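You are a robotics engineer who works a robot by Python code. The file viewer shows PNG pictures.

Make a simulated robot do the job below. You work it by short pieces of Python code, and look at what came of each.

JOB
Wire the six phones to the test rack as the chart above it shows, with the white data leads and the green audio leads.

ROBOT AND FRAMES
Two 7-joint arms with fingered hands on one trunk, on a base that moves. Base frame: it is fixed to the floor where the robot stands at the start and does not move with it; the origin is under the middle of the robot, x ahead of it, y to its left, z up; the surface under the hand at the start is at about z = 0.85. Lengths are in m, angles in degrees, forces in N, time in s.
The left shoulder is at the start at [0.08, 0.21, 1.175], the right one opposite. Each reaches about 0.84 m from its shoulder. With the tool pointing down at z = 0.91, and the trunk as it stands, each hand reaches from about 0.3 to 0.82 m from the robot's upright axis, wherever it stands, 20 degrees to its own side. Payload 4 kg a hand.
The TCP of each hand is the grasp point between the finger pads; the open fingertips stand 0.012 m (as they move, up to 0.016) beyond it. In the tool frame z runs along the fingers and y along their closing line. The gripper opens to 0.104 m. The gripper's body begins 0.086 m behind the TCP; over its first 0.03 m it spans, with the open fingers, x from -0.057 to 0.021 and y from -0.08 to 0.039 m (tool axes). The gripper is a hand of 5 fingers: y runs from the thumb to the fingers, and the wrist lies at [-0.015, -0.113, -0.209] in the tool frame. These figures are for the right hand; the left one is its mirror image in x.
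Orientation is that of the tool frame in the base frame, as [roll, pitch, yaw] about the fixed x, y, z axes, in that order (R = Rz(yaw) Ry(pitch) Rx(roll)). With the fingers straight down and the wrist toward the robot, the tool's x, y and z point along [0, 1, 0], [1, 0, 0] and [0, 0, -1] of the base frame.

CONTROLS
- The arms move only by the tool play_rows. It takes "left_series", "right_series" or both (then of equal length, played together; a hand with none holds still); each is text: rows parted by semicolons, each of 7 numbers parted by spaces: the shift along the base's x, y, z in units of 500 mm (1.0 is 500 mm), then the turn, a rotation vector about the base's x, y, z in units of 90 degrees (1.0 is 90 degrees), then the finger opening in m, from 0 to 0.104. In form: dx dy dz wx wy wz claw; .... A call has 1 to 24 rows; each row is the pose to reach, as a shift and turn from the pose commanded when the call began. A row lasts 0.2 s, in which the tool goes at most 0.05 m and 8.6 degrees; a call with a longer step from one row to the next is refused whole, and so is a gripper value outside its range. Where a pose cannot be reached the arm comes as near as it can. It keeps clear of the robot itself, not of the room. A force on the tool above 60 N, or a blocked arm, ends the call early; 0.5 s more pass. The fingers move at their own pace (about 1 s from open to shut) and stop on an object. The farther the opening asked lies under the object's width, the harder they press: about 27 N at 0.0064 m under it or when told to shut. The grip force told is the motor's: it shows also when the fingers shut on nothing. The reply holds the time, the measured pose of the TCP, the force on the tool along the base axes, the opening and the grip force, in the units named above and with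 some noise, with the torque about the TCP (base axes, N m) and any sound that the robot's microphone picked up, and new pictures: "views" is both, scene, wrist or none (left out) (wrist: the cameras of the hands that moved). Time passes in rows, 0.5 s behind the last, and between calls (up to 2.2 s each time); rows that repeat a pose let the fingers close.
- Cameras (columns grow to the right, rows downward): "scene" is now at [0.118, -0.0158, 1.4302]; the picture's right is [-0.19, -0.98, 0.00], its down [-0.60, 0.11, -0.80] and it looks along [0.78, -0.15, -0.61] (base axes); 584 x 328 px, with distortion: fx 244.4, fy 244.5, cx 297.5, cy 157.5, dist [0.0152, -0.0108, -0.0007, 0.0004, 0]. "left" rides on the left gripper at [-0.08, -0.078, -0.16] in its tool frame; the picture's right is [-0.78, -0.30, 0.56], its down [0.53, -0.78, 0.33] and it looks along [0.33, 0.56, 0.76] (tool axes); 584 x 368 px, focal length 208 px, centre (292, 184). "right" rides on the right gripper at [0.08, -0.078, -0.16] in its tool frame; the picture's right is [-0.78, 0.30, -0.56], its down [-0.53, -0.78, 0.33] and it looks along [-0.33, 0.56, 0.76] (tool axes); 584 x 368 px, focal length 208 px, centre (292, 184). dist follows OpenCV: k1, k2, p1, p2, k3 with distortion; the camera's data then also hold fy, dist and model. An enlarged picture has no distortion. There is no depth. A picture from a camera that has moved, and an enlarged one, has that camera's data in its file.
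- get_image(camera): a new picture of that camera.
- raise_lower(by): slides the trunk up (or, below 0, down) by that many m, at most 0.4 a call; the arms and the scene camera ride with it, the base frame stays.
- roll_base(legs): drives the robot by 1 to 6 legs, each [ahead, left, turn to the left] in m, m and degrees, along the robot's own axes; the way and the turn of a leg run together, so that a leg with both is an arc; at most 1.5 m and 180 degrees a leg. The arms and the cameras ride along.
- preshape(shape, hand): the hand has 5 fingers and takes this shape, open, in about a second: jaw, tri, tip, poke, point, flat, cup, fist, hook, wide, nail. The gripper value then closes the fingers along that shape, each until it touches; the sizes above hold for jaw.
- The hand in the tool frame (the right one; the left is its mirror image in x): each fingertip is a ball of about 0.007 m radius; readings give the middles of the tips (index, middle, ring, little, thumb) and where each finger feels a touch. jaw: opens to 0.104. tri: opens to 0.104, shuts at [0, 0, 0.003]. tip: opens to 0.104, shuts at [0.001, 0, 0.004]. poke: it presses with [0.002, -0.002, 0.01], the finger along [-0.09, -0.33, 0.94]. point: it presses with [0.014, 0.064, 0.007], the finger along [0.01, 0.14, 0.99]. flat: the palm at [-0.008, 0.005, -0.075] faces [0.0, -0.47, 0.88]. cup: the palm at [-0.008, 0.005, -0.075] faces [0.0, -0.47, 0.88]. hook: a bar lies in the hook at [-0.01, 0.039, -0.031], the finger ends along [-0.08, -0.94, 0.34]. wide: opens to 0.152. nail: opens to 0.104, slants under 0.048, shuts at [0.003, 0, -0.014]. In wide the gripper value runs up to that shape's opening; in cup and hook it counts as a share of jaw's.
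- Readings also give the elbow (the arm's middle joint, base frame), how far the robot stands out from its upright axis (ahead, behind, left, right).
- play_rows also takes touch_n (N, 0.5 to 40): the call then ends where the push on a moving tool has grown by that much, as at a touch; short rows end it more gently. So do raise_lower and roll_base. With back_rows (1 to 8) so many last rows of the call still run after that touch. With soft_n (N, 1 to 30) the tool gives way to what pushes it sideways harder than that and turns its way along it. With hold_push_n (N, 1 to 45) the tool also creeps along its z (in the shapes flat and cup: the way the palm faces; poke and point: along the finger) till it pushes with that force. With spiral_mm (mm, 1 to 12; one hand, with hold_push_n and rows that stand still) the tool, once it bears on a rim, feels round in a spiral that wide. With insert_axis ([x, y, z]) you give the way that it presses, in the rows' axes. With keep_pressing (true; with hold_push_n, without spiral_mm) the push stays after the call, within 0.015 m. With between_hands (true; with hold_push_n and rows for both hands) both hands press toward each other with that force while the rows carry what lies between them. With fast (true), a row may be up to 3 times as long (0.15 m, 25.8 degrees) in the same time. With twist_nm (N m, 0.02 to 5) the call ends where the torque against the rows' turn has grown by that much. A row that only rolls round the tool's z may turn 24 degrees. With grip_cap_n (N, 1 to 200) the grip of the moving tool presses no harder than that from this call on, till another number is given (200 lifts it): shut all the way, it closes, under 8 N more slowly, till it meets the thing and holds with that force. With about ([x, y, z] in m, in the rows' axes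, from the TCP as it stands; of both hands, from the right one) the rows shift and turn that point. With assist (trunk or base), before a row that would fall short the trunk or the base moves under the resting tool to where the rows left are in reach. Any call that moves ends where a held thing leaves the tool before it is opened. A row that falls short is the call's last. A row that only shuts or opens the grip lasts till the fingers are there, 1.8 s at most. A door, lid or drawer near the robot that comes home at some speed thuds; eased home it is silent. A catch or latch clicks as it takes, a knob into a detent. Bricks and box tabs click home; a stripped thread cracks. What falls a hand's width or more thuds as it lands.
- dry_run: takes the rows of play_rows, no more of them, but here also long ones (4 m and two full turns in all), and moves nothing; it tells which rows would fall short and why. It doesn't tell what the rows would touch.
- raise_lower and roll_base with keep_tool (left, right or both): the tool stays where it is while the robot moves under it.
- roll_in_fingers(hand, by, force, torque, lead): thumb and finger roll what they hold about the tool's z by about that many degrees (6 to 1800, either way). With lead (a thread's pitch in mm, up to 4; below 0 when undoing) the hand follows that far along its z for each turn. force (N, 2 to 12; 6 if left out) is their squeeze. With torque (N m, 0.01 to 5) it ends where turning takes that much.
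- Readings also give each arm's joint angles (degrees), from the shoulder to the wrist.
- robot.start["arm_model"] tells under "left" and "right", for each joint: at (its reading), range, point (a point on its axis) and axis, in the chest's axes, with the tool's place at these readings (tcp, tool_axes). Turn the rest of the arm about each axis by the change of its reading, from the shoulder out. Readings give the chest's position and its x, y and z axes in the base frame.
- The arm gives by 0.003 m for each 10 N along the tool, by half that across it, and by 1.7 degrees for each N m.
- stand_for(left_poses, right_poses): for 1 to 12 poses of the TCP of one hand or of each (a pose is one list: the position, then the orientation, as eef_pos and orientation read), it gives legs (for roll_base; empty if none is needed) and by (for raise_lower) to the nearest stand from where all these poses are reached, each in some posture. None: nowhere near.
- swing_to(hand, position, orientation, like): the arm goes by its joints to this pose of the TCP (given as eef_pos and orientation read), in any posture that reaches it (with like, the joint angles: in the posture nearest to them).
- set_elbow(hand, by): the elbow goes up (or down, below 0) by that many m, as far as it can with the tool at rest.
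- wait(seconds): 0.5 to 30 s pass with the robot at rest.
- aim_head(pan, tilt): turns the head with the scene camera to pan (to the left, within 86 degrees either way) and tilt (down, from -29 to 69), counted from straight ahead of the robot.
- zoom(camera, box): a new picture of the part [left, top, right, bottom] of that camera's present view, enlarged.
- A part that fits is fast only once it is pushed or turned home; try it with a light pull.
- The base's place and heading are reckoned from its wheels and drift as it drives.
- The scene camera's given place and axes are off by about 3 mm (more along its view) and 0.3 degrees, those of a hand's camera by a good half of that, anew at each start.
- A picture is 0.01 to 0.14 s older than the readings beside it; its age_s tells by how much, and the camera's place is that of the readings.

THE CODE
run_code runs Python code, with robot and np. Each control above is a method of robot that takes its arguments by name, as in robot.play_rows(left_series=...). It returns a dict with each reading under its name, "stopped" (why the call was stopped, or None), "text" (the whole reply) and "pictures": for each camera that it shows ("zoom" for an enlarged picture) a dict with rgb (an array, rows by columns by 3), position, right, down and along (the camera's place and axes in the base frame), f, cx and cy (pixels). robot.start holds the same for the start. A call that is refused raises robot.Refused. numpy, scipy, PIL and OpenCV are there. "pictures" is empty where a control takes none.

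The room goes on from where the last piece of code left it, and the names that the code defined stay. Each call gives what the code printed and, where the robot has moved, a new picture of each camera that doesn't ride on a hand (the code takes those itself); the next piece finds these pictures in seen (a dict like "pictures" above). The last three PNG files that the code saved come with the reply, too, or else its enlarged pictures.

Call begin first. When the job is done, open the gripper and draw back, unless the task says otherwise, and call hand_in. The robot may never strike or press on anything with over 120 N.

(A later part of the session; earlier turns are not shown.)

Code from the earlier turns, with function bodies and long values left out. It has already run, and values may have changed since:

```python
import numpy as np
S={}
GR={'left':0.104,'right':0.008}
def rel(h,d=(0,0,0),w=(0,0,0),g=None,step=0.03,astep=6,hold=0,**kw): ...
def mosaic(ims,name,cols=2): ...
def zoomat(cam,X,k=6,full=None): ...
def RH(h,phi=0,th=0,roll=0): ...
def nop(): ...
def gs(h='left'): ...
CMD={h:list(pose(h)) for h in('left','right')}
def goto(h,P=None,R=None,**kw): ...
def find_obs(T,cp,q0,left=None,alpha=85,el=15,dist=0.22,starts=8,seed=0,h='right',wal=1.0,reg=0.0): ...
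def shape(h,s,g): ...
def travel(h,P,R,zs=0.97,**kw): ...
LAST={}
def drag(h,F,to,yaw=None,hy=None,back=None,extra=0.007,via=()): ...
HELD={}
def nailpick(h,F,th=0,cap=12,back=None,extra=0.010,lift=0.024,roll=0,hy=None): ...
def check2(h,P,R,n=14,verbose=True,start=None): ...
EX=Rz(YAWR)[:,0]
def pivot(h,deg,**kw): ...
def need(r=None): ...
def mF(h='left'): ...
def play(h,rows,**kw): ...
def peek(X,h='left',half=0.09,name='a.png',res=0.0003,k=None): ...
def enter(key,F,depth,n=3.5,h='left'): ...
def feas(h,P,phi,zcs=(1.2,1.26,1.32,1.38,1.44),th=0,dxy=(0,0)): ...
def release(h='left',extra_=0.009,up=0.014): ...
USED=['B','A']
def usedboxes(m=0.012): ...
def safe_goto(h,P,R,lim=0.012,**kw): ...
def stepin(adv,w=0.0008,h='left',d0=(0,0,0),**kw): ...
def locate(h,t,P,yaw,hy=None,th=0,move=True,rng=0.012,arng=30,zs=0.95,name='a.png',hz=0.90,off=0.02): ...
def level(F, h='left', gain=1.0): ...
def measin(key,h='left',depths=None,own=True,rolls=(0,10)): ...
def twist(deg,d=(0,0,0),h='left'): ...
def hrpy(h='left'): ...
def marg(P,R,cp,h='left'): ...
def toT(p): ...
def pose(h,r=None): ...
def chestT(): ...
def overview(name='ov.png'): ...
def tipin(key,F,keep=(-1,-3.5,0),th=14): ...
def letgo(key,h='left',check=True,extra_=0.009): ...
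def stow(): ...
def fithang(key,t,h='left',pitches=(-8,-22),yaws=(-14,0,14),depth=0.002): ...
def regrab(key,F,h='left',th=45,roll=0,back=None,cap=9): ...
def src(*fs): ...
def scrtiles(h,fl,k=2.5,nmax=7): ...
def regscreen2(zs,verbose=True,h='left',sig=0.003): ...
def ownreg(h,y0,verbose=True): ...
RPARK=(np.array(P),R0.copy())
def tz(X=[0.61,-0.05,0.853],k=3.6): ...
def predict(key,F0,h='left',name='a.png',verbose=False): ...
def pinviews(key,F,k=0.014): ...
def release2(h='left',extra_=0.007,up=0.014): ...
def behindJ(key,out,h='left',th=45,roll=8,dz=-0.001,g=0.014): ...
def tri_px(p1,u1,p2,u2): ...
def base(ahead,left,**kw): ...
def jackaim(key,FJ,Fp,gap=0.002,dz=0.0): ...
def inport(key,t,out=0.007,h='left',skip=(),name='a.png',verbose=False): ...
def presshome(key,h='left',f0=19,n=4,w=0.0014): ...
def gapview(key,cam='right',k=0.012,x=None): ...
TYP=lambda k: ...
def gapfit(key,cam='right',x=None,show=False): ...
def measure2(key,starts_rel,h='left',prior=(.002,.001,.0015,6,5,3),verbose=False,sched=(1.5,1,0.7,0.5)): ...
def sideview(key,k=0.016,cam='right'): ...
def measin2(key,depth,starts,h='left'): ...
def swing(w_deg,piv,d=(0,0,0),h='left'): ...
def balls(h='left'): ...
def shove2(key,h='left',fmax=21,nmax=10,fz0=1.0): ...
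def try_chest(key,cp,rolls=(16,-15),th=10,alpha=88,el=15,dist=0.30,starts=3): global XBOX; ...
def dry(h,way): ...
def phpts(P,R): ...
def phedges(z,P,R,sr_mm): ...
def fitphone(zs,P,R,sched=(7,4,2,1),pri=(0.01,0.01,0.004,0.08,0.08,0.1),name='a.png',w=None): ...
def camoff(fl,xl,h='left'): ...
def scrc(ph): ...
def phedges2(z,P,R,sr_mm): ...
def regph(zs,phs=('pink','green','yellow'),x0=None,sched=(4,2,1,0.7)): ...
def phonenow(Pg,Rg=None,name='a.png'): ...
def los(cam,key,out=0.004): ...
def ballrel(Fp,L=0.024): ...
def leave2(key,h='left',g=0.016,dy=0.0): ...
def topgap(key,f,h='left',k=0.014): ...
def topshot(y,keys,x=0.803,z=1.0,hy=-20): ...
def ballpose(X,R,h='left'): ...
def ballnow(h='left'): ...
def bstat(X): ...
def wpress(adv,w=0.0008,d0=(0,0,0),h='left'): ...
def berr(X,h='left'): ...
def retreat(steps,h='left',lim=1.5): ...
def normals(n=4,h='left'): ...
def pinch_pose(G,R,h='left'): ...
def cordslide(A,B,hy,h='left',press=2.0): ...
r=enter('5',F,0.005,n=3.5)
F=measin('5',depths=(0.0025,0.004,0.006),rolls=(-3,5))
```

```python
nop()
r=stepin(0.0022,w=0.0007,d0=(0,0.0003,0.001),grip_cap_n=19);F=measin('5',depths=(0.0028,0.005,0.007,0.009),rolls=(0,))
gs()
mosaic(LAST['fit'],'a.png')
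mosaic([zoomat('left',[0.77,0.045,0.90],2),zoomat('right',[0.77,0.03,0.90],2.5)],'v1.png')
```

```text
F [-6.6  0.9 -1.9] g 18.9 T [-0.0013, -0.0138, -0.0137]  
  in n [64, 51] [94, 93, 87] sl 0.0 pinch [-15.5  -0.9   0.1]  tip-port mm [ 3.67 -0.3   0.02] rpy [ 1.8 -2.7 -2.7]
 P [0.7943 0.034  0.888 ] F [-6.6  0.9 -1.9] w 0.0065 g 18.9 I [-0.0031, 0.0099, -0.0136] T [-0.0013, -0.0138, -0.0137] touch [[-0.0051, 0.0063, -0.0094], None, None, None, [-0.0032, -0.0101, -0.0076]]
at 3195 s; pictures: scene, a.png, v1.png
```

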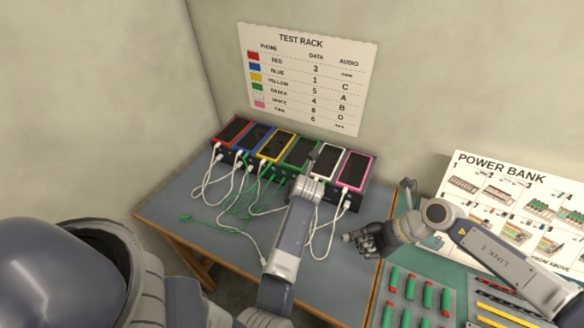

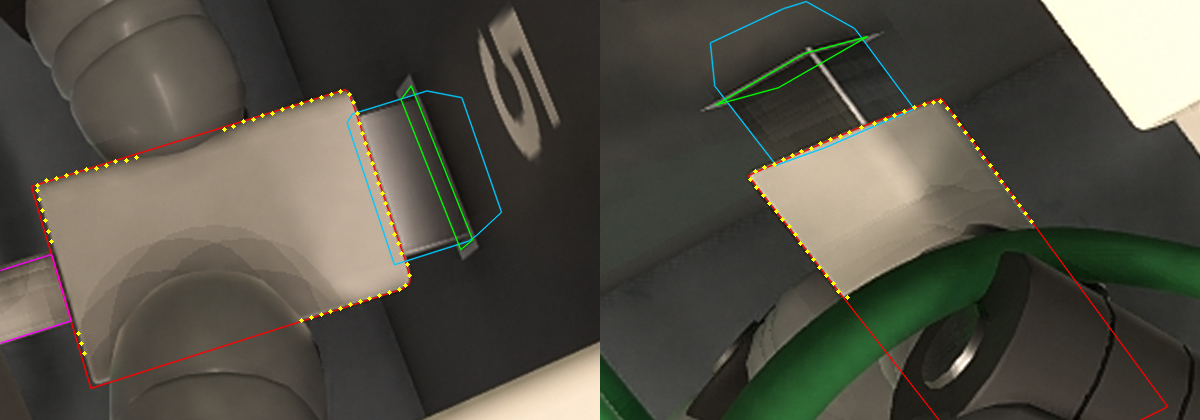

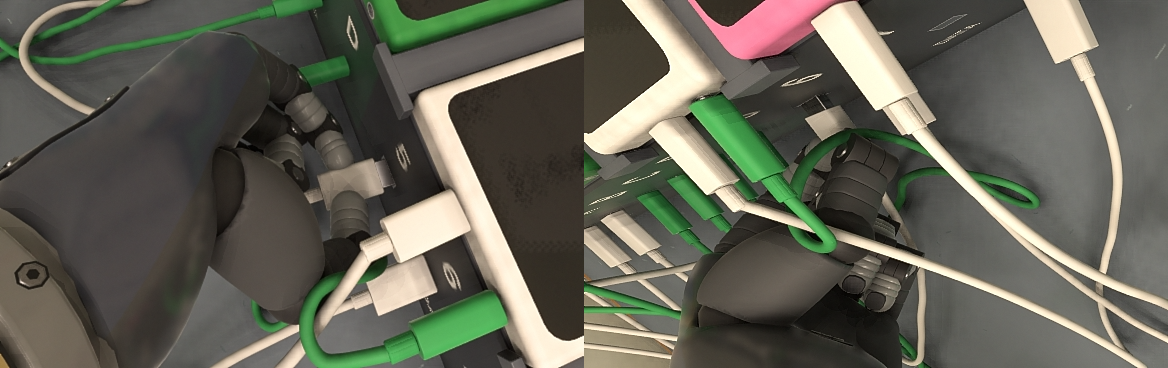

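```python
nop()
print(CMD['left'][0].round(4))
for i in range(2):
    r=stepin(0.0025,w=0.0007,d0=(0,-0.0003,0.0002),grip_cap_n=22)
    F=measin('5',depths=(0.004,0.0055,0.007,0.009),rolls=(0,))
    if r.get('heard') or r['stopped'] or -mF('left')[0]>14: break
gs()
mosaic(LAST['fit'],'a.png')
mosaic([zoomat('left',[0.77,0.045,0.90],2),zoomat('right',[0.77,0.03,0.90],2.5)],'v1.png')
```

```text
[0.7964 0.0334 0.8889]
  F [-10.3   0.9  -1.5] g 22.5 T [-0.0001, -0.0138, -0.0143]  
  in n [66, 49] [92, 91, 81] sl 0.1 pinch [-13.3  -2.5   0.5]  tip-port mm [ 4.09 -0.25 -0.17] rpy [ 1.7 -2.7 -2.6]
  F [-12.6   0.6  -0.3] g 22.0 T [-0.0001, -0.0131, -0.0151]  
  in n [63, 52] [96, 94, 92] sl 0.1 pinch [-13.6  -2.5  -1.5]  tip-port mm [ 5.23 -0.39  0.49] rpy [ 2.1 -3.1 -3. ]
 P [0.7978 0.0324 0.8884] F [-12.6   0.6  -0.3] w 0.0064 g 22.0 I [-0.0031, 0.0099, -0.0136] T [-0.0001, -0.0131, -0.0151] touch [[-0.0027, 0.006, -0.0093], None, None, None, [-0.0022, -0.0093, -0.009]]
at 3198 s; pictures: scene, a.png, v1.png
```

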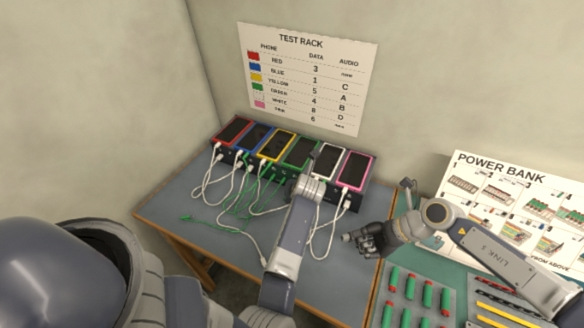

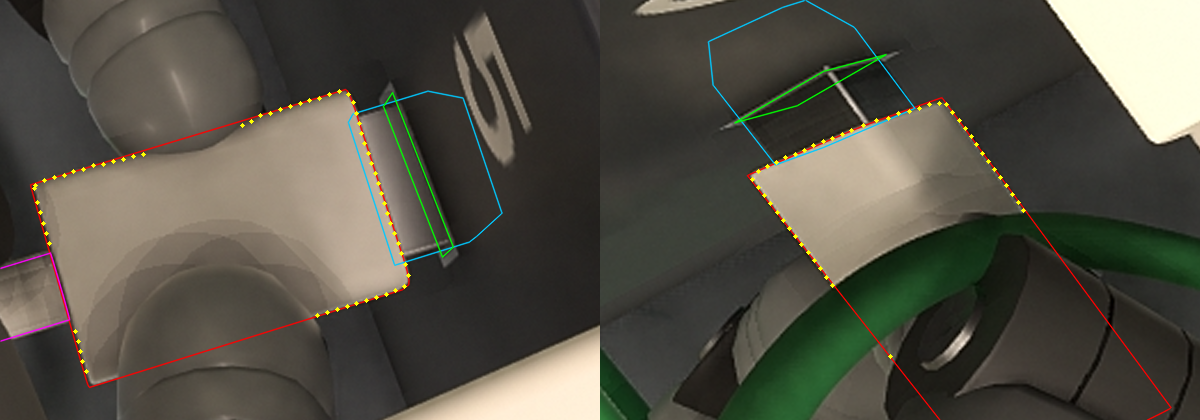

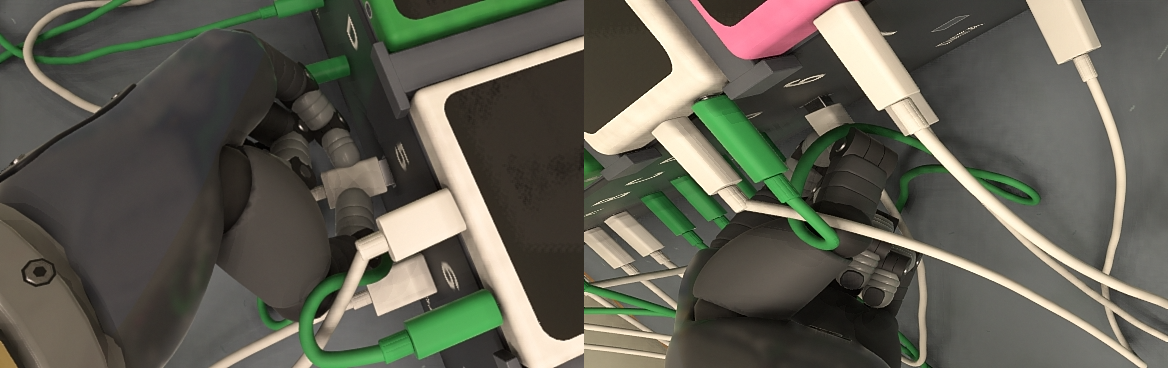

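```python
nop()
r=stepin(0.0025,w=0.0007,d0=(0,-0.0003,0.0005),grip_cap_n=25)
F=measin('5',depths=(0.0055,0.007,0.009),rolls=(0,))
gs()
mosaic(LAST['fit'],'a.png')
mosaic([zoomat('left',[0.77,0.045,0.90],2),zoomat('right',[0.77,0.03,0.90],2.5)],'v1.png')
```

```text
F [-14.9   0.9  -0.5] g 25.5 T [-0.0002, -0.0143, -0.014]  
  in n [63, 49] [94, 94, 77] sl -0.1 pinch [-12.6   0.2   0.1]  tip-port mm [ 6.55 -0.31  0.16] rpy [ 2.3 -0.4 -2.8]
 P [0.7988 0.0334 0.8898] F [-14.9   0.9  -0.5] w 0.006 g 25.5 I [-0.0031, 0.0099, -0.0136] T [-0.0002, -0.0143, -0.014] touch [[-0.0039, 0.0068, -0.0088], None, None, None, [-0.0021, -0.0089, -0.0092]]
at 3199 s; pictures: scene, a.png, v1.png
```

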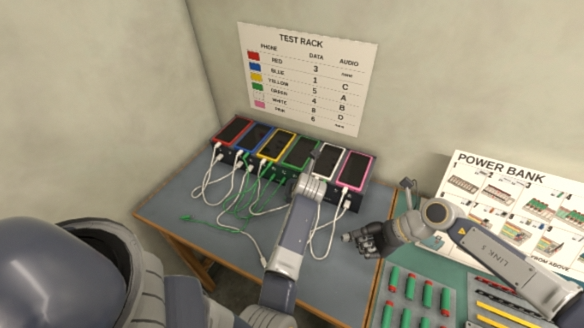

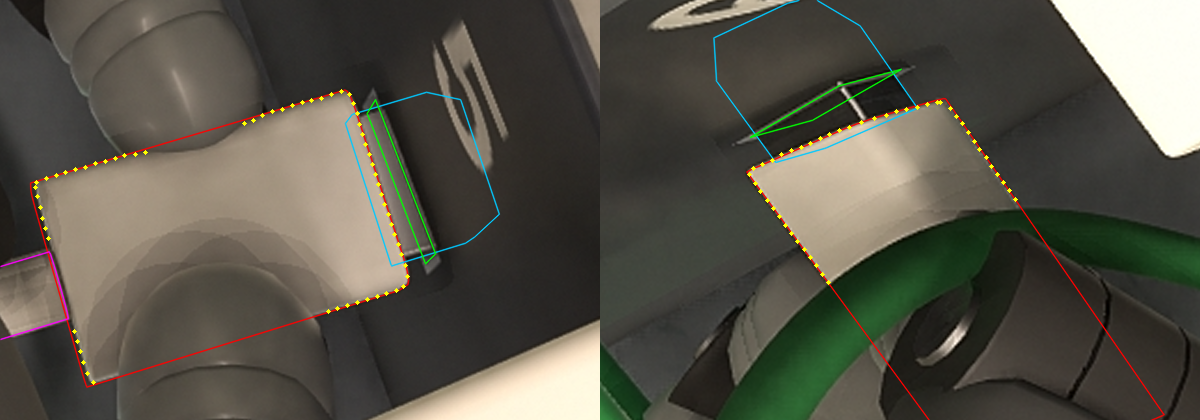

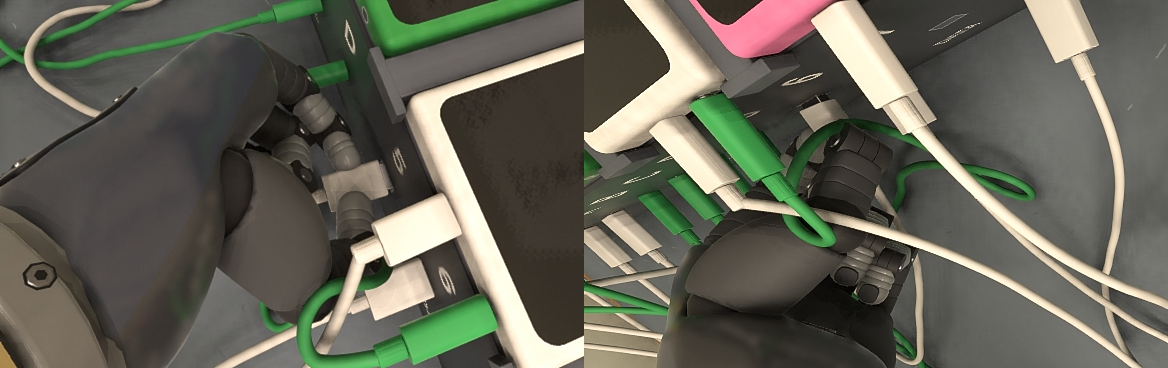

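```python
nop()
r=stepin(0.0022,w=0.0007,d0=(0,-0.0002,0.0),grip_cap_n=26)
F=measin('5',depths=(0.007,0.008,0.009),rolls=(0,))
gs()
mosaic(LAST['fit'],'a.png')
mosaic([zoomat('left',[0.77,0.045,0.90],2),zoomat('right',[0.77,0.03,0.90],2.5)],'v1.png')
```

```text
>> ['heard: snap']
  F [-13.6   1.8  -0.6] g 25.7 T [-0.0002, -0.0143, -0.014] snap 
  in n [66, 48] [95, 94, 94] sl 0.2 pinch [-13.2  -2.3  -0.4]  tip-port mm [ 8.88 -0.5   0.4 ] rpy [ 3.3 -1.6 -3.6]
 P [0.8018 0.0335 0.8883] F [-13.6   1.8  -0.6] w 0.0058 g 25.7 I [-0.0031, 0.0099, -0.0136] T [-0.0002, -0.0143, -0.014] touch [[-0.0036, 0.0056, -0.0088], None, None, None, [-0.0012, -0.0098, -0.009]]
at 3201 s; pictures: scene, a.png, v1.png
```

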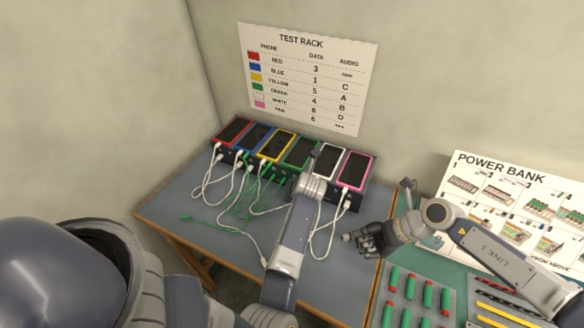

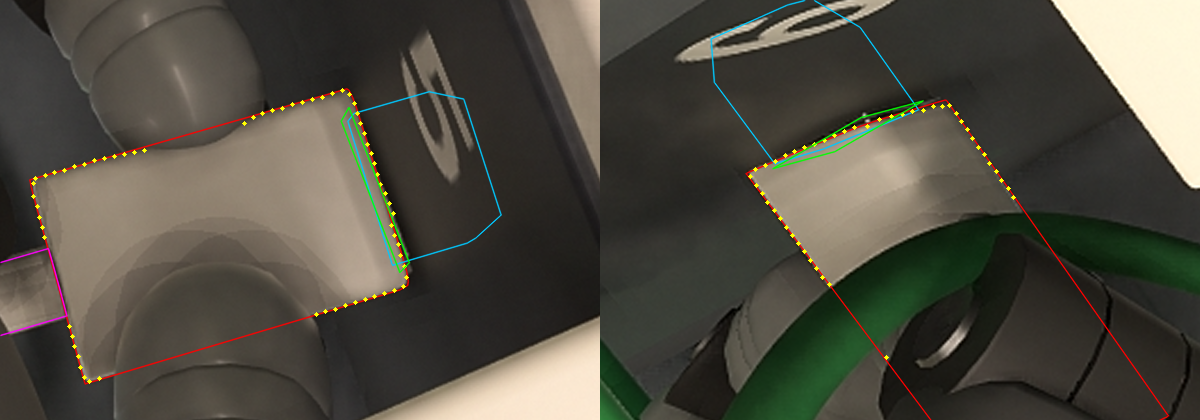

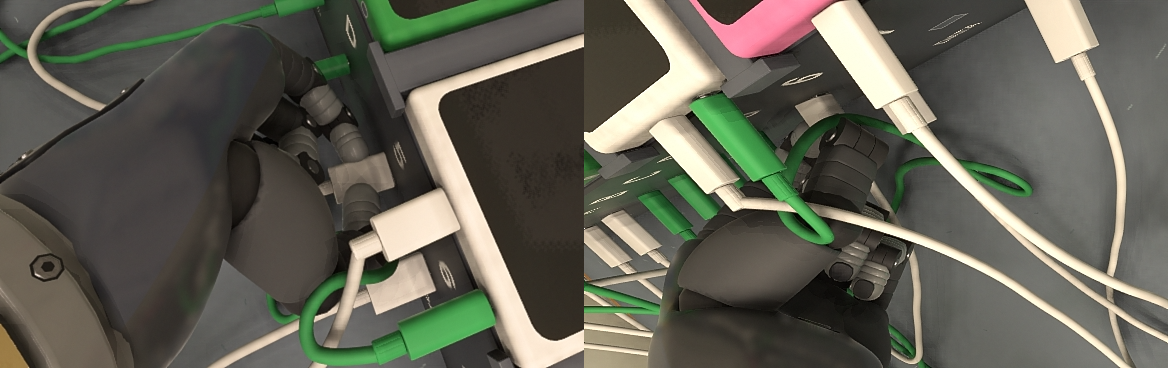

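```python
nop()
r=stepin(0.001,w=0.0004,d0=(0,0.0,0.0))
F=measin('5',depths=(0.009,),rolls=(0,))
gs();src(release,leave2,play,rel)
print(GR)
mosaic(LAST['fit'],'a.png')
```

```text
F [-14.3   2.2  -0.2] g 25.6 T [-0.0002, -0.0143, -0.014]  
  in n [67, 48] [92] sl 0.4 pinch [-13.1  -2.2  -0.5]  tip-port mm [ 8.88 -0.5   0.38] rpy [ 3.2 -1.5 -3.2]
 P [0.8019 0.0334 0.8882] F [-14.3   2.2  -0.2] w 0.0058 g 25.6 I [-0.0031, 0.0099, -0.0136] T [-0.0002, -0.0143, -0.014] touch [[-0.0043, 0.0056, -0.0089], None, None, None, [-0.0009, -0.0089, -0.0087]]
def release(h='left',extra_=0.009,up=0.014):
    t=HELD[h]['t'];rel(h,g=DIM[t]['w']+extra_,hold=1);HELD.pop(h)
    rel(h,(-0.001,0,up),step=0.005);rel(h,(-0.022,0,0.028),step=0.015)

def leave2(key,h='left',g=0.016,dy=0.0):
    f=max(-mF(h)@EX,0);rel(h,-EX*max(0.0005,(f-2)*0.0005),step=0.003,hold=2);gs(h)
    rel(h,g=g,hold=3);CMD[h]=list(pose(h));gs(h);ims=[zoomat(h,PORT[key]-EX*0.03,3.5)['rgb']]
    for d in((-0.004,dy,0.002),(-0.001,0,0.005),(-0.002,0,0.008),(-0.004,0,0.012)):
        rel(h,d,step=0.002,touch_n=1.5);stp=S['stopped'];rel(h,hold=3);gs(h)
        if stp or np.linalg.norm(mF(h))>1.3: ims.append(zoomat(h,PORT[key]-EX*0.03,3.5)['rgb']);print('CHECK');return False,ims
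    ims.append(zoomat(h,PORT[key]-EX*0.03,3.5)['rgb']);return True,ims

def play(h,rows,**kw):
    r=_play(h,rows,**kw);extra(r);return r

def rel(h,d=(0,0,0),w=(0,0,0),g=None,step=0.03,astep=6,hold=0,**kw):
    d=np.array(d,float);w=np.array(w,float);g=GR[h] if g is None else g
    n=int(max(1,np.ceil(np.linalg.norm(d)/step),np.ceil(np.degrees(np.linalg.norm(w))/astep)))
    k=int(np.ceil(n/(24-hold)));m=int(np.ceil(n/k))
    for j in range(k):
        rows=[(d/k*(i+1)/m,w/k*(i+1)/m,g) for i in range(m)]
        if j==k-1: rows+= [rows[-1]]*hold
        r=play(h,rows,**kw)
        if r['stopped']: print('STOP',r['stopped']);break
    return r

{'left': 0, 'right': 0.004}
at 3202 s; pictures: scene, a.png
```

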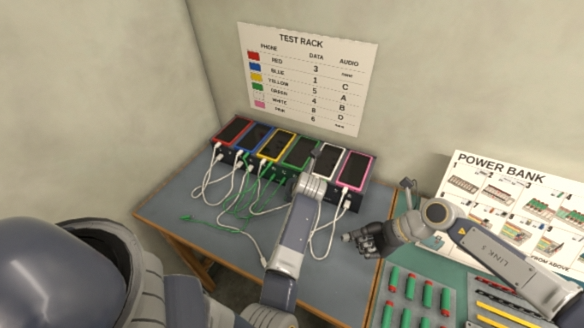

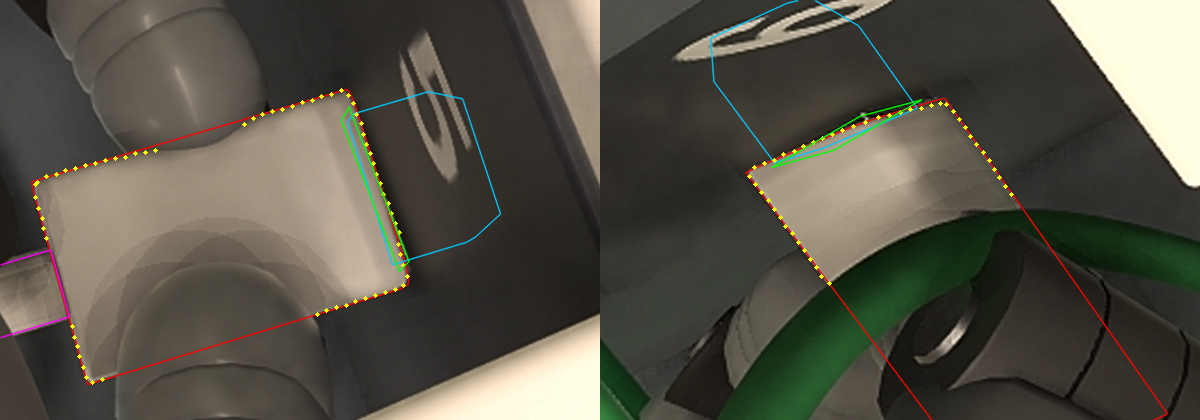

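```python
nop()
print(CMD['left'][0].round(4))
rel('left',-EX*0.003+[0,0.0005,0],step=0.002,hold=3);gs()
f=-mF('left')@EX
if f>4.5: rel('left',-EX*(f-3)*0.0004,step=0.002,hold=3);gs()
rel('left',g=0.018,hold=3);gs();HELD.pop('left');USED.append('5')
print(CMD['left'][0].round(4))
mosaic([zoomat('left',[0.78,0.045,0.90],3),zoomat('right',[0.78,0.03,0.90],3)],'v1.png')
```

```text
[0.8071 0.0322 0.8898]
 P [0.8018 0.0334 0.8882] F [-8.8  1.6 -1. ] w 0.006 g 25.8 I [-0.0031, 0.0099, -0.0136] T [-0.0002, -0.0143, -0.014] touch [[-0.0044, 0.0062, -0.0087], None, None, None, [-0.001, -0.0088, -0.0091]]
 P [0.8015 0.0332 0.8883] F [-2.7  2.4 -1.5] w 0.0053 g 25.8 I [-0.0031, 0.0099, -0.0136] T [-0.0001, -0.013, -0.0141] touch [[-0.0041, 0.0058, -0.0087], None, None, None, [-0.0007, -0.0088, -0.0084]]
 P [0.8023 0.0299 0.8913] F [-1.9 -0.8  1.1] w 0.0197 g 0.0 I [-0.0032, 0.0165, -0.0133] T [-0.0036, -0.019, -0.0148] touch [[0.0003, 0.0503, -0.0304], None, None, None, None]
[0.8018 0.0327 0.8898]
at 3207 s; pictures: scene, v1.png
```

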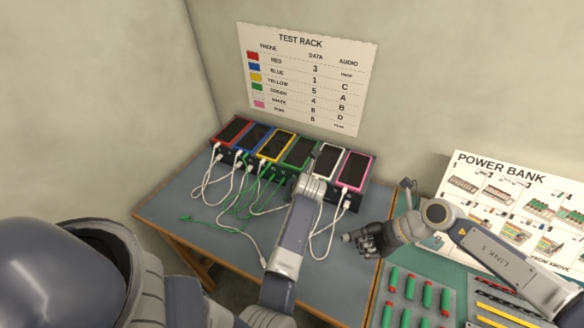

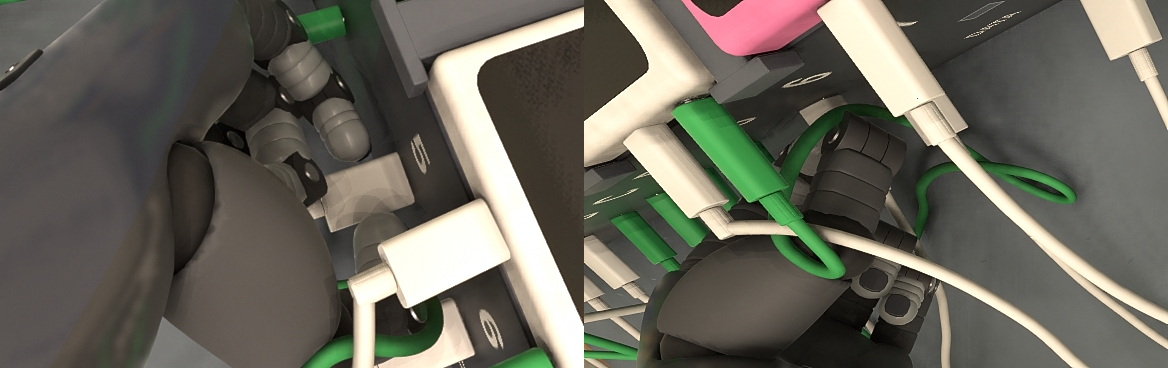

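```python
nop()
CMD['left']=list(pose('left'))
twist(4,(-0.002,0.0005,0.001));gs()
ok=retreat([(-0.004,0,0.001),(-0.006,0,0.001),(-0.008,0.002,0.001)])
mosaic([zoomat('left',[0.77,0.045,0.90],2),zoomat('right',[0.77,0.03,0.90],2.5)],'v1.png')
```

```text
twist F [-0.8  0.1  0.6] 
 P [0.7997 0.0321 0.8912] F [-0.8  0.1  0.6] w 0.0196 g 0.0 I [-0.0032, 0.0165, -0.0133] T [-0.0031, -0.016, -0.0154] touch [None, None, None, None, None]
   [0.7963 0.0318 0.8918] F [-0.4  0.7 -0.2] []
   [0.7915 0.0327 0.8928] F [-0.   0.2 -0.3] []
   [0.7813 0.0354 0.8949] F [-0.1  0.2  0. ] []
at 3214 s; pictures: scene, v1.png
```

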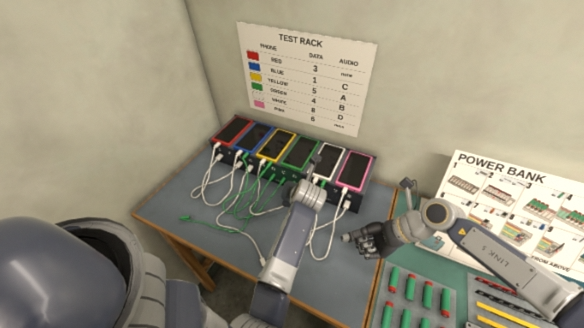

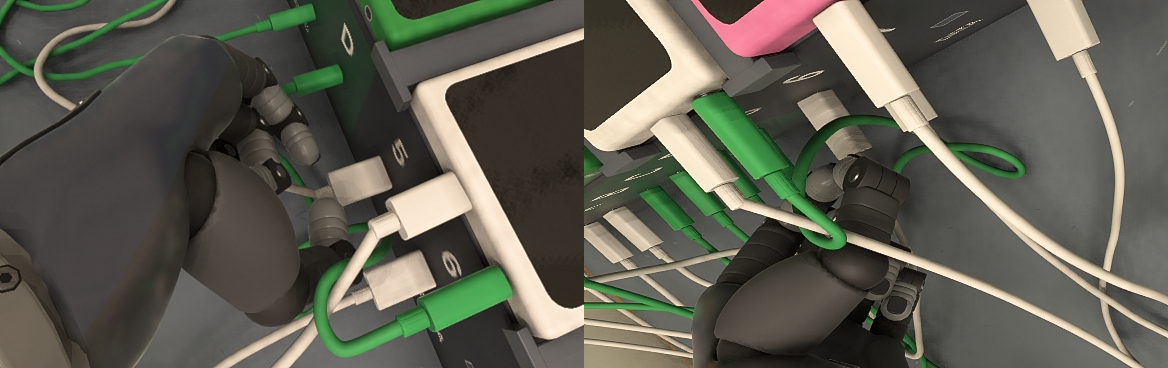

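```python
nop()
ok=retreat([(-0.012,0.004,0.004),(-0.012,0.006,0.008),(-0.010,0.008,0.012)])
mosaic([zoomat('left',[0.75,0.045,0.90],2),zoomat('right',[0.75,0.04,0.90],2)],'v1.png')
```

```text
[0.7706 0.0392 0.8986] F [-0.3 -0.   0. ] []
   [0.7588 0.0461 0.907 ] F [ 0.1 -0.1  0.2] []
   [0.7483 0.0537 0.9176] F [-0.2  0.3 -0. ] []
at 3221 s; pictures: scene, v1.png
```

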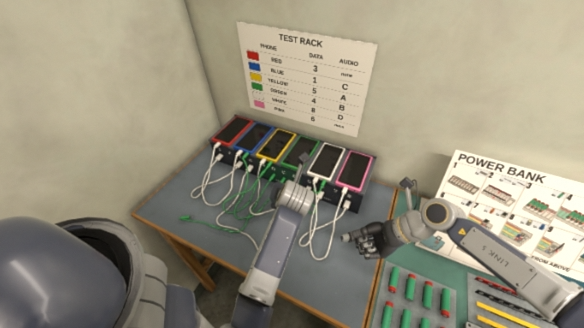

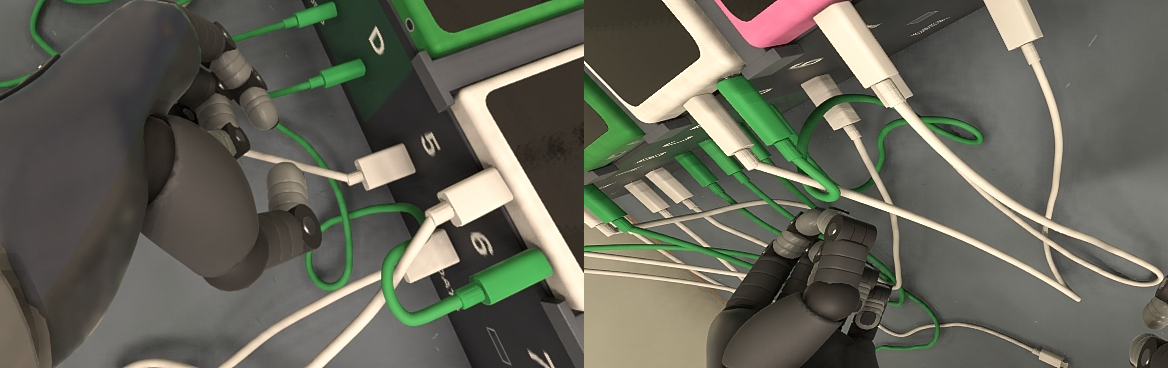

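```python
nop()
ok=retreat([(-0.015,0.008,0.02),(-0.02,0.01,0.03)])
print(ok);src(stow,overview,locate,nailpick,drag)
if ok:
    goto('left',CMD['left'][0]+[-0.04,0.02,0.04],RH('left',-15,20,0));need()
    stow();overview()
```

```text
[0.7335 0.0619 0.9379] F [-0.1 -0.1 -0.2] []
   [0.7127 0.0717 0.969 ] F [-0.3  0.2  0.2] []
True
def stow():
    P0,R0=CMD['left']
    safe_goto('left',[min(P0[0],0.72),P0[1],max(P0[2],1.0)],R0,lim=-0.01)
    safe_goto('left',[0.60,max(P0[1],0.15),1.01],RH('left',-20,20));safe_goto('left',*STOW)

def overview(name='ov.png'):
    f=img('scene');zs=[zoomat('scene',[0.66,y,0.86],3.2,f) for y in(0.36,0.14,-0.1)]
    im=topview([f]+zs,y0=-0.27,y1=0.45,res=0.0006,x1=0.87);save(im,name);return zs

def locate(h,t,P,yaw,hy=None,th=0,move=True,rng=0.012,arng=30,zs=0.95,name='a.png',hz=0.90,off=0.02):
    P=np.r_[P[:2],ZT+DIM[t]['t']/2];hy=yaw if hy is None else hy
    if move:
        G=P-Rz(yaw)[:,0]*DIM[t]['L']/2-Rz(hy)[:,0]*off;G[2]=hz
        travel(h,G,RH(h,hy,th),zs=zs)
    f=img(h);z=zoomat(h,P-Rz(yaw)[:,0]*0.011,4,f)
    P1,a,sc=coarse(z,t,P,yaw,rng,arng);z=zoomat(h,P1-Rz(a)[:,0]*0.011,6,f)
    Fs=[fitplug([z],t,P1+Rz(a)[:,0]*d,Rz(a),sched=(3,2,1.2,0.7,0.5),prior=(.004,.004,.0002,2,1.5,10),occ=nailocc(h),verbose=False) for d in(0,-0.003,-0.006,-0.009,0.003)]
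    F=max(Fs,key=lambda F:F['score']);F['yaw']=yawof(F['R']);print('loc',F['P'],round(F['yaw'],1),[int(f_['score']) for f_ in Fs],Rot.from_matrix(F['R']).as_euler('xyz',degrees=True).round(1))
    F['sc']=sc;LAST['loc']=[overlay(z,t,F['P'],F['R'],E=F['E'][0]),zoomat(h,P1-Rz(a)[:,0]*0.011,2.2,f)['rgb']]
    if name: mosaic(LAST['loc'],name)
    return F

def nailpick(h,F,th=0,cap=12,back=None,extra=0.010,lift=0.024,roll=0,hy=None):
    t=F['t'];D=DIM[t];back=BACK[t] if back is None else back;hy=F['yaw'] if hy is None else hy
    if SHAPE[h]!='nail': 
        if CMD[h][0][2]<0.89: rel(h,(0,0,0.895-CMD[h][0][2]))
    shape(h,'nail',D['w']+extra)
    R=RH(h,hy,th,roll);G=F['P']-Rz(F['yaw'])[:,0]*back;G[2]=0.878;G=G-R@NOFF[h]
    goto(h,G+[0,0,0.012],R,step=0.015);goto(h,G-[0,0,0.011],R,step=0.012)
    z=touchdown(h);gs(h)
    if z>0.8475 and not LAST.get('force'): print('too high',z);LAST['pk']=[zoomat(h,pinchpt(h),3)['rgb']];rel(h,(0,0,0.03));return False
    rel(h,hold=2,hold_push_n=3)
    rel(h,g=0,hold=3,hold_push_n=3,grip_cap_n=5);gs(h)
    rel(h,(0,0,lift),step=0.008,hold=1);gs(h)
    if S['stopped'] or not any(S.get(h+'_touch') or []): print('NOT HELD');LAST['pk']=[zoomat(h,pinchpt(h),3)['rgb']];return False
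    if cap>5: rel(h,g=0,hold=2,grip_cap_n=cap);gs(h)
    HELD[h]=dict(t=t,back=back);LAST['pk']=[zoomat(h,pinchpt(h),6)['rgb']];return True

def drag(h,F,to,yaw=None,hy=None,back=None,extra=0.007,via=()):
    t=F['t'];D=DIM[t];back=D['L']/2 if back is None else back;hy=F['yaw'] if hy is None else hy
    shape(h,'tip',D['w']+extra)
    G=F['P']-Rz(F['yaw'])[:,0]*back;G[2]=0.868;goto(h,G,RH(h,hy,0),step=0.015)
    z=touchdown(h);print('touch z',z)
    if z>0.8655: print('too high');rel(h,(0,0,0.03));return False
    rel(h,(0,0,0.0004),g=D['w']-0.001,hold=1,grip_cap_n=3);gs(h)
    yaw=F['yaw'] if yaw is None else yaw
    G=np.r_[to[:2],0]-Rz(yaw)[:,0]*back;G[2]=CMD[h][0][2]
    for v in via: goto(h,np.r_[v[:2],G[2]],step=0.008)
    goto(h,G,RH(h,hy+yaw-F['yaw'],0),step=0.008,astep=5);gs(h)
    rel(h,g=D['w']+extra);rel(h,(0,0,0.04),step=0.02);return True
at 3233 s; pictures: scene, ov.png
```

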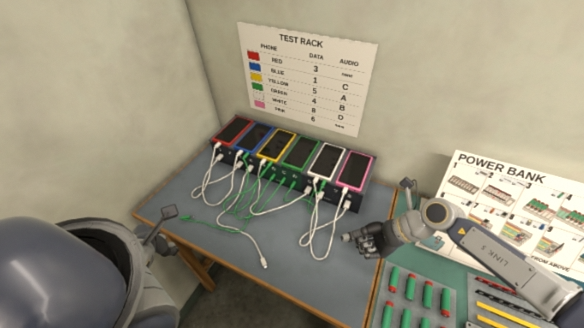

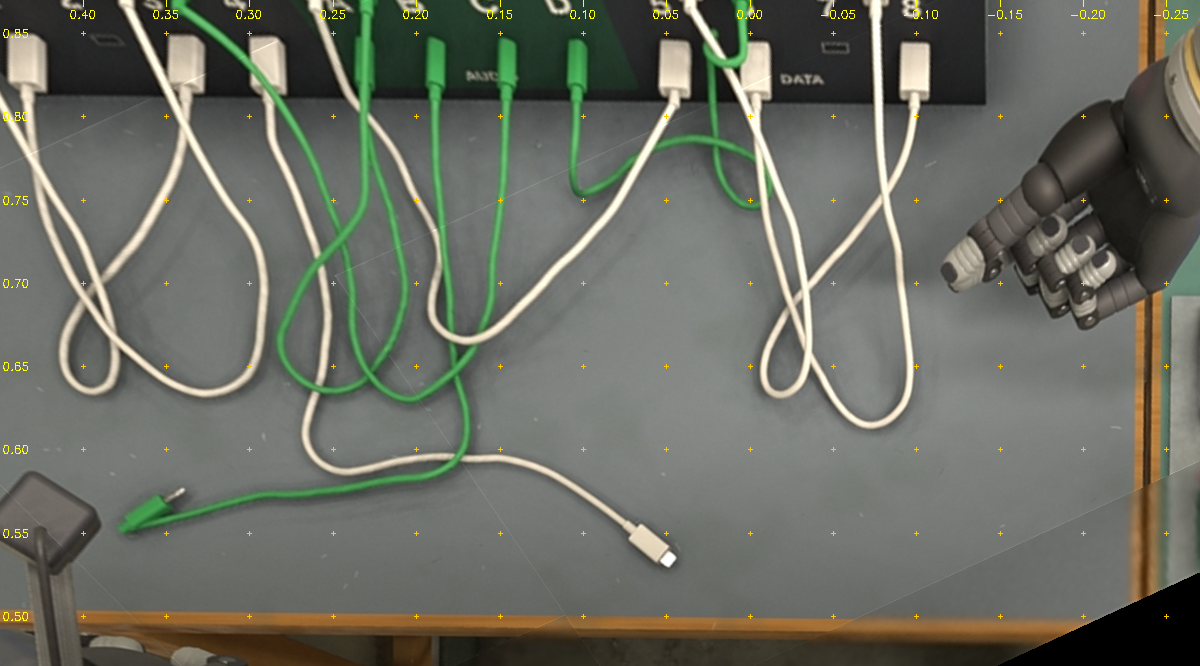

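```python
nop()
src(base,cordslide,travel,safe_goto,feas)
print(RPARK)
safe_goto('right',CMD['right'][0]+[-0.03,-0.03,0.09],CMD['right'][1],lim=-0.01)
```

```text
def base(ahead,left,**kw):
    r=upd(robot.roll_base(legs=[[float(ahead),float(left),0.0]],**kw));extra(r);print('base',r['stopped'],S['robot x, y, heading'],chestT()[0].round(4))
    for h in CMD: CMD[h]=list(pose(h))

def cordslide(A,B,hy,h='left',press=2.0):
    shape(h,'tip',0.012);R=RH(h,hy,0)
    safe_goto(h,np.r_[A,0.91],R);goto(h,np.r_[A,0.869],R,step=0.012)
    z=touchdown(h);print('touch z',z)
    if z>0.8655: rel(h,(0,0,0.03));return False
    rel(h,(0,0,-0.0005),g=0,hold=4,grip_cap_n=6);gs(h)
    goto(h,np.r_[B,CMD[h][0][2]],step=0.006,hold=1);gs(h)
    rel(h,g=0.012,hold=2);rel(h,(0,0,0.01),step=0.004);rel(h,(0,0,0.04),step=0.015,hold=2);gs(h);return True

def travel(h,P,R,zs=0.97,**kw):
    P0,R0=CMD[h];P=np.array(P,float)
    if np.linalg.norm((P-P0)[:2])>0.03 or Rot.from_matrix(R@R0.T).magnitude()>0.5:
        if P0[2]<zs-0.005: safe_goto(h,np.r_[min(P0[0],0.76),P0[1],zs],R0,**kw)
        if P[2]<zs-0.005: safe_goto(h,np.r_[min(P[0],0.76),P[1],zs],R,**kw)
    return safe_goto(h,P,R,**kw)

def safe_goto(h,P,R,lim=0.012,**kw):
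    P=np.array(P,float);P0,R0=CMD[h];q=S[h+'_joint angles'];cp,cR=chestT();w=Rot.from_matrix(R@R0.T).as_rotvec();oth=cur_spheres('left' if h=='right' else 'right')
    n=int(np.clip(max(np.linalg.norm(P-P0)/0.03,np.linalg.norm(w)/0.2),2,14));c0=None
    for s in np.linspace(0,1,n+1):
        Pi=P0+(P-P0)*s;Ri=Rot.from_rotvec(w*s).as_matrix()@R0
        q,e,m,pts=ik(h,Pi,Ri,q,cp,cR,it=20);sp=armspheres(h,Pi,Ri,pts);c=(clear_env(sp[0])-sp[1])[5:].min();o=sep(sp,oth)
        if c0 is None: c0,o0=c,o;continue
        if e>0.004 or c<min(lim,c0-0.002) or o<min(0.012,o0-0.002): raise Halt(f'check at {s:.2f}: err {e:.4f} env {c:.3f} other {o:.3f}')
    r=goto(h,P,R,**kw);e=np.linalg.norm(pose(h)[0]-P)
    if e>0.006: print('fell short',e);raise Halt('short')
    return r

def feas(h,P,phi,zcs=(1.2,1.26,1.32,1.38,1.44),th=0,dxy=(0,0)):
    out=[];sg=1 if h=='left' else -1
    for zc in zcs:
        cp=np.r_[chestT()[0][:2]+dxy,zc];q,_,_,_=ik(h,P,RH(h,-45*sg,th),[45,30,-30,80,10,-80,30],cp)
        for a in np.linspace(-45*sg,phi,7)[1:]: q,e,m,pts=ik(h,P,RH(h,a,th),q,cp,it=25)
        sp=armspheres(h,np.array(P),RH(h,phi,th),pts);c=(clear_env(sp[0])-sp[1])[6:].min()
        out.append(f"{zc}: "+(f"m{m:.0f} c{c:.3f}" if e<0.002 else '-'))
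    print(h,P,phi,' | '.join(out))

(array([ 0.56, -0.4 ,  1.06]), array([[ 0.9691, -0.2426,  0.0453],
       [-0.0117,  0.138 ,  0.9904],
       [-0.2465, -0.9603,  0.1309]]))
at 3235 s; pictures: scene
```

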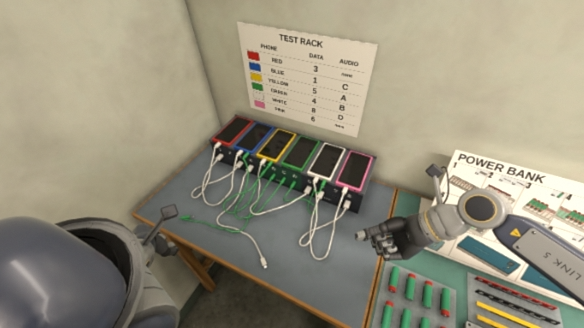

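```python
nop()
safe_goto('right',[0.56,-0.38,1.08],RPARK[1])
print(S['robot x, y, heading'])
base(0,0.09)
print(pose('left')[0],pose('right')[0])
for phi in(-60,0,-100,-150): feas('left',[0.56,0.36,0.87],phi)
for phi in(-135,-100,0): feas('left',[0.55,0.065,0.87],phi)
```

```text
[0.1481, -0.2443, -18.3]
base None [0.1764, -0.1575, -18.2] [ 0.2162 -0.0942  1.3119]
[0.4498 0.3528 0.9696] [ 0.5595 -0.2894  1.0797]
left [0.56, 0.36, 0.87] -60 1.2: m27 c0.075 | 1.26: m38 c0.075 | 1.32: m46 c0.075 | 1.38: m57 c0.075 | 1.44: m63 c0.075
left [0.56, 0.36, 0.87] 0 1.2: m14 c0.075 | 1.26: m24 c0.075 | 1.32: m35 c0.075 | 1.38: m44 c0.075 | 1.44: m54 c0.075
left [0.56, 0.36, 0.87] -100 1.2: m12 c0.075 | 1.26: m20 c0.075 | 1.32: m29 c0.075 | 1.38: m39 c0.075 | 1.44: m48 c0.075
left [0.56, 0.36, 0.87] -150 1.2: m8 c0.029 | 1.26: m5 c0.029 | 1.32: m9 c0.029 | 1.38: m17 c0.029 | 1.44: m27 c0.029
left [0.55, 0.065, 0.87] -135 1.2: m16 c0.075 | 1.26: m27 c0.075 | 1.32: m36 c0.075 | 1.38: m46 c0.075 | 1.44: m45 c0.075
left [0.55, 0.065, 0.87] -100 1.2: m12 c0.075 | 1.26: m20 c0.075 | 1.32: m31 c0.075 | 1.38: m40 c0.075 | 1.44: m42 c0.075
left [0.55, 0.065, 0.87] 0 1.2: m16 c0.075 | 1.26: m22 c0.075 | 1.32: m28 c0.075 | 1.38: m30 c0.075 | 1.44: m27 c0.075
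at 3238 s; pictures: scene
```

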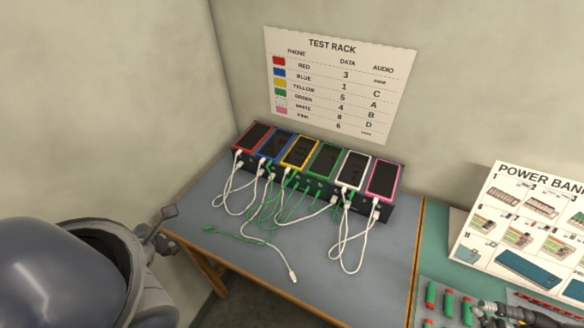

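```python
nop()
shape('left','nail',0.018)
F=locate('left','J',[0.567,0.35],-60,hy=-40,zs=0.97,hz=0.92)
im=peek([0.58,0.30],half=0.08,name='b.png')
```

```text
loc [0.5696 0.3521 0.854 ] -56.3 [62, 62, 51, 36, 62] [ -1.   -0.4 -56.3]
at 3242 s; pictures: scene, a.png, b.png
```

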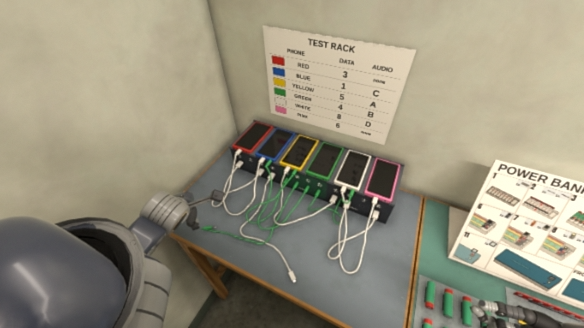

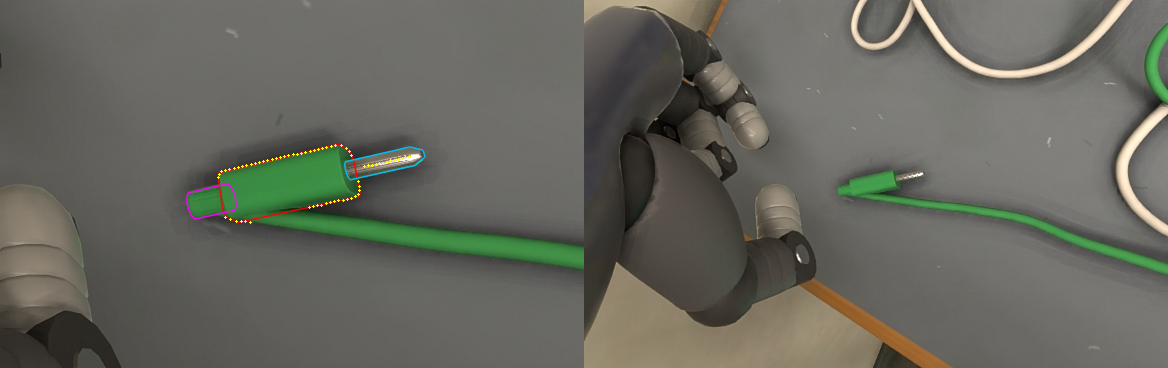

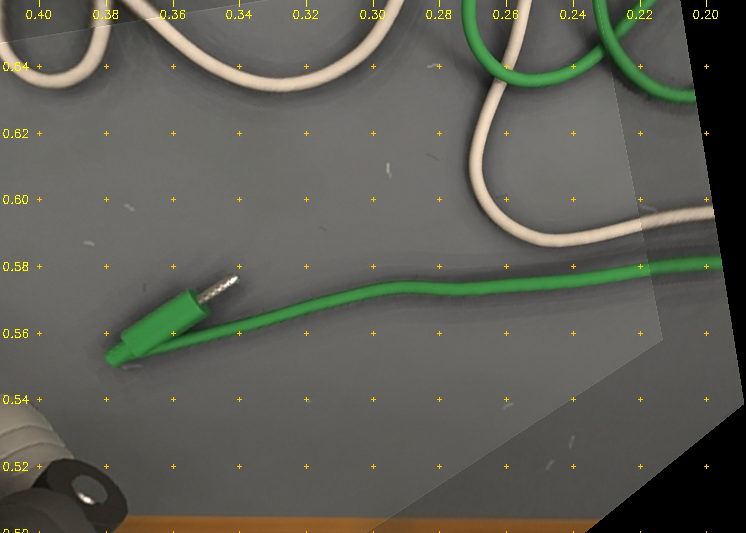

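```python
nop()
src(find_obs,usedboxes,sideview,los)
oC=try_chest('greenC',chestT()[0],rolls=(12,-12),starts=4,dist=0.28,el=22)
F=locate('left','C',[0.536,0.054],-135,hy=-135,zs=0.97,hz=0.91)
```

```text
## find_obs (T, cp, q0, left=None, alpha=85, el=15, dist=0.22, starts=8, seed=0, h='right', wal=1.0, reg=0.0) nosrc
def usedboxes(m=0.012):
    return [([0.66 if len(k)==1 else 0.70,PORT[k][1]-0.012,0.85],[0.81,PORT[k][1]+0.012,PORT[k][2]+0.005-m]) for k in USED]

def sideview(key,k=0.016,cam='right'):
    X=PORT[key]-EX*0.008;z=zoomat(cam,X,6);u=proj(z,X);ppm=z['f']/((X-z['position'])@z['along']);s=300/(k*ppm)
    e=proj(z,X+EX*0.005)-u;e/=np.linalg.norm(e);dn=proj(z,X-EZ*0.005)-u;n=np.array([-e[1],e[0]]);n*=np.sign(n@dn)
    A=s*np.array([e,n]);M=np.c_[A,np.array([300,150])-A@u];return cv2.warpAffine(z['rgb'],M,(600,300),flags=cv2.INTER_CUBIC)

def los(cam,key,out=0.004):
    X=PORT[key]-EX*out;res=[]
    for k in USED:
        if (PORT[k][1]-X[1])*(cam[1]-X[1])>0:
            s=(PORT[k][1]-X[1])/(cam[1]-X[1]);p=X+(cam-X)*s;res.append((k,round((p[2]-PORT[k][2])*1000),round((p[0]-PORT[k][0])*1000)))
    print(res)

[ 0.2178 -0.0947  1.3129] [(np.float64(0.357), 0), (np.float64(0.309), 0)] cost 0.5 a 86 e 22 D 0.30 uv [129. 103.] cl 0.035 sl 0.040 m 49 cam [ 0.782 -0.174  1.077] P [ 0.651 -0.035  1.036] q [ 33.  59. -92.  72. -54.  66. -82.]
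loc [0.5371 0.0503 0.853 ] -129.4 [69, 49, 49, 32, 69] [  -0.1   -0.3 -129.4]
at 3248 s; pictures: scene, a.png
```

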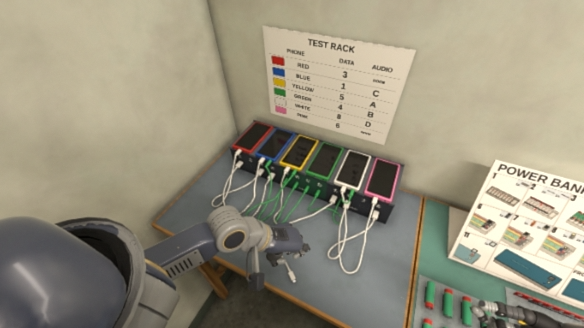

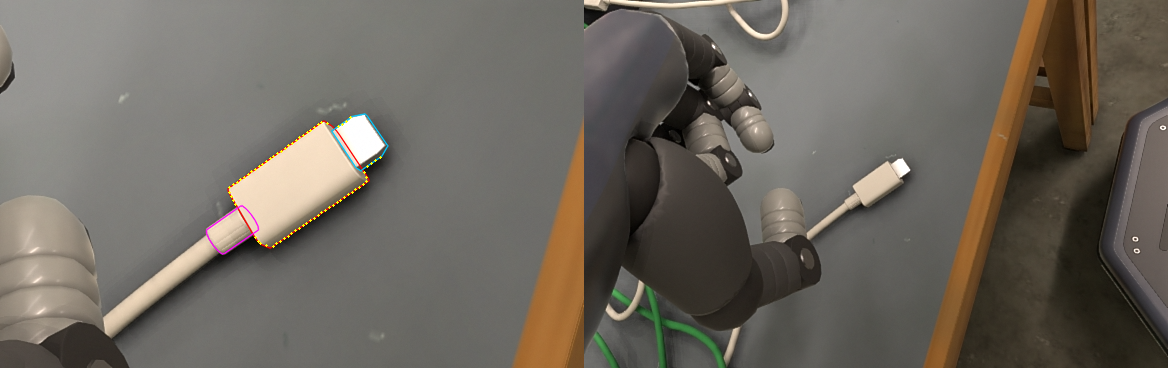

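```python
nop()
print(S['left_joint angles'])
P,R=[0.72,0.105,0.96],RH('left',0,10,0)
W,q=check2('left',[0.62,0.09,0.95],RH('left',-60,0,0));W,q=check2('left',P,R,start=(np.array([0.62,0.09,0.95]),RH('left',-60,0,0),q))
ok=nailpick('left',F,cap=8,back=0.0175);print(ok);mosaic(LAST['pk'],'a.png',1)
```

```text
[-78.6, -46.2, 56.6, 117.6, 48.1, -52.4, -18.1]
check2 left err 0.0000 marg 24 env 0.049 other 0.232 q [-36.  -3.  18. 118. -26. -89.  43.]
check2 left err 0.0000 marg 19 env 0.074 other 0.182 q [-61.  47.  71.  84. -79. -83.  81.]
 P [0.5508 0.0655 0.8437] F [ 0.4 -0.7  2.7] w 0.0224 g 0.0 I [-0.0023, 0.0179, -0.0137] T [-0.0023, -0.0192, -0.0156] touch [[-0.006, 0.0142, -0.0068], None, None, None, None]
 P [0.551  0.0657 0.8435] F [-0.2 -0.4  3.3] w 0.0088 g 4.9 I [-0.0033, 0.0098, -0.0138] T [-0.0036, -0.0125, -0.0156] touch [[-0.0044, 0.0086, -0.0094], None, None, None, [-0.0013, -0.0074, -0.0118]]
 P [0.5492 0.0649 0.8658] F [-0.3  0.1  0.6] w 0.0072 g 4.5 I [-0.0044, 0.0096, -0.0139] T [-0.0025, -0.0131, -0.0152] touch [[-0.0008, 0.0039, -0.0097], None, None, None, [-0.0005, -0.0076, -0.0098]]
 P [0.5493 0.0649 0.8655] F [ 0.1 -0.1  0. ] w 0.0069 g 8.4 I [-0.0044, 0.0096, -0.0139] T [-0.0025, -0.0131, -0.0152] touch [[-0.0012, 0.0035, -0.0096], None, None, None, [0.0004, -0.0083, -0.0093]]
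True
at 3256 s; pictures: scene, a.png
```

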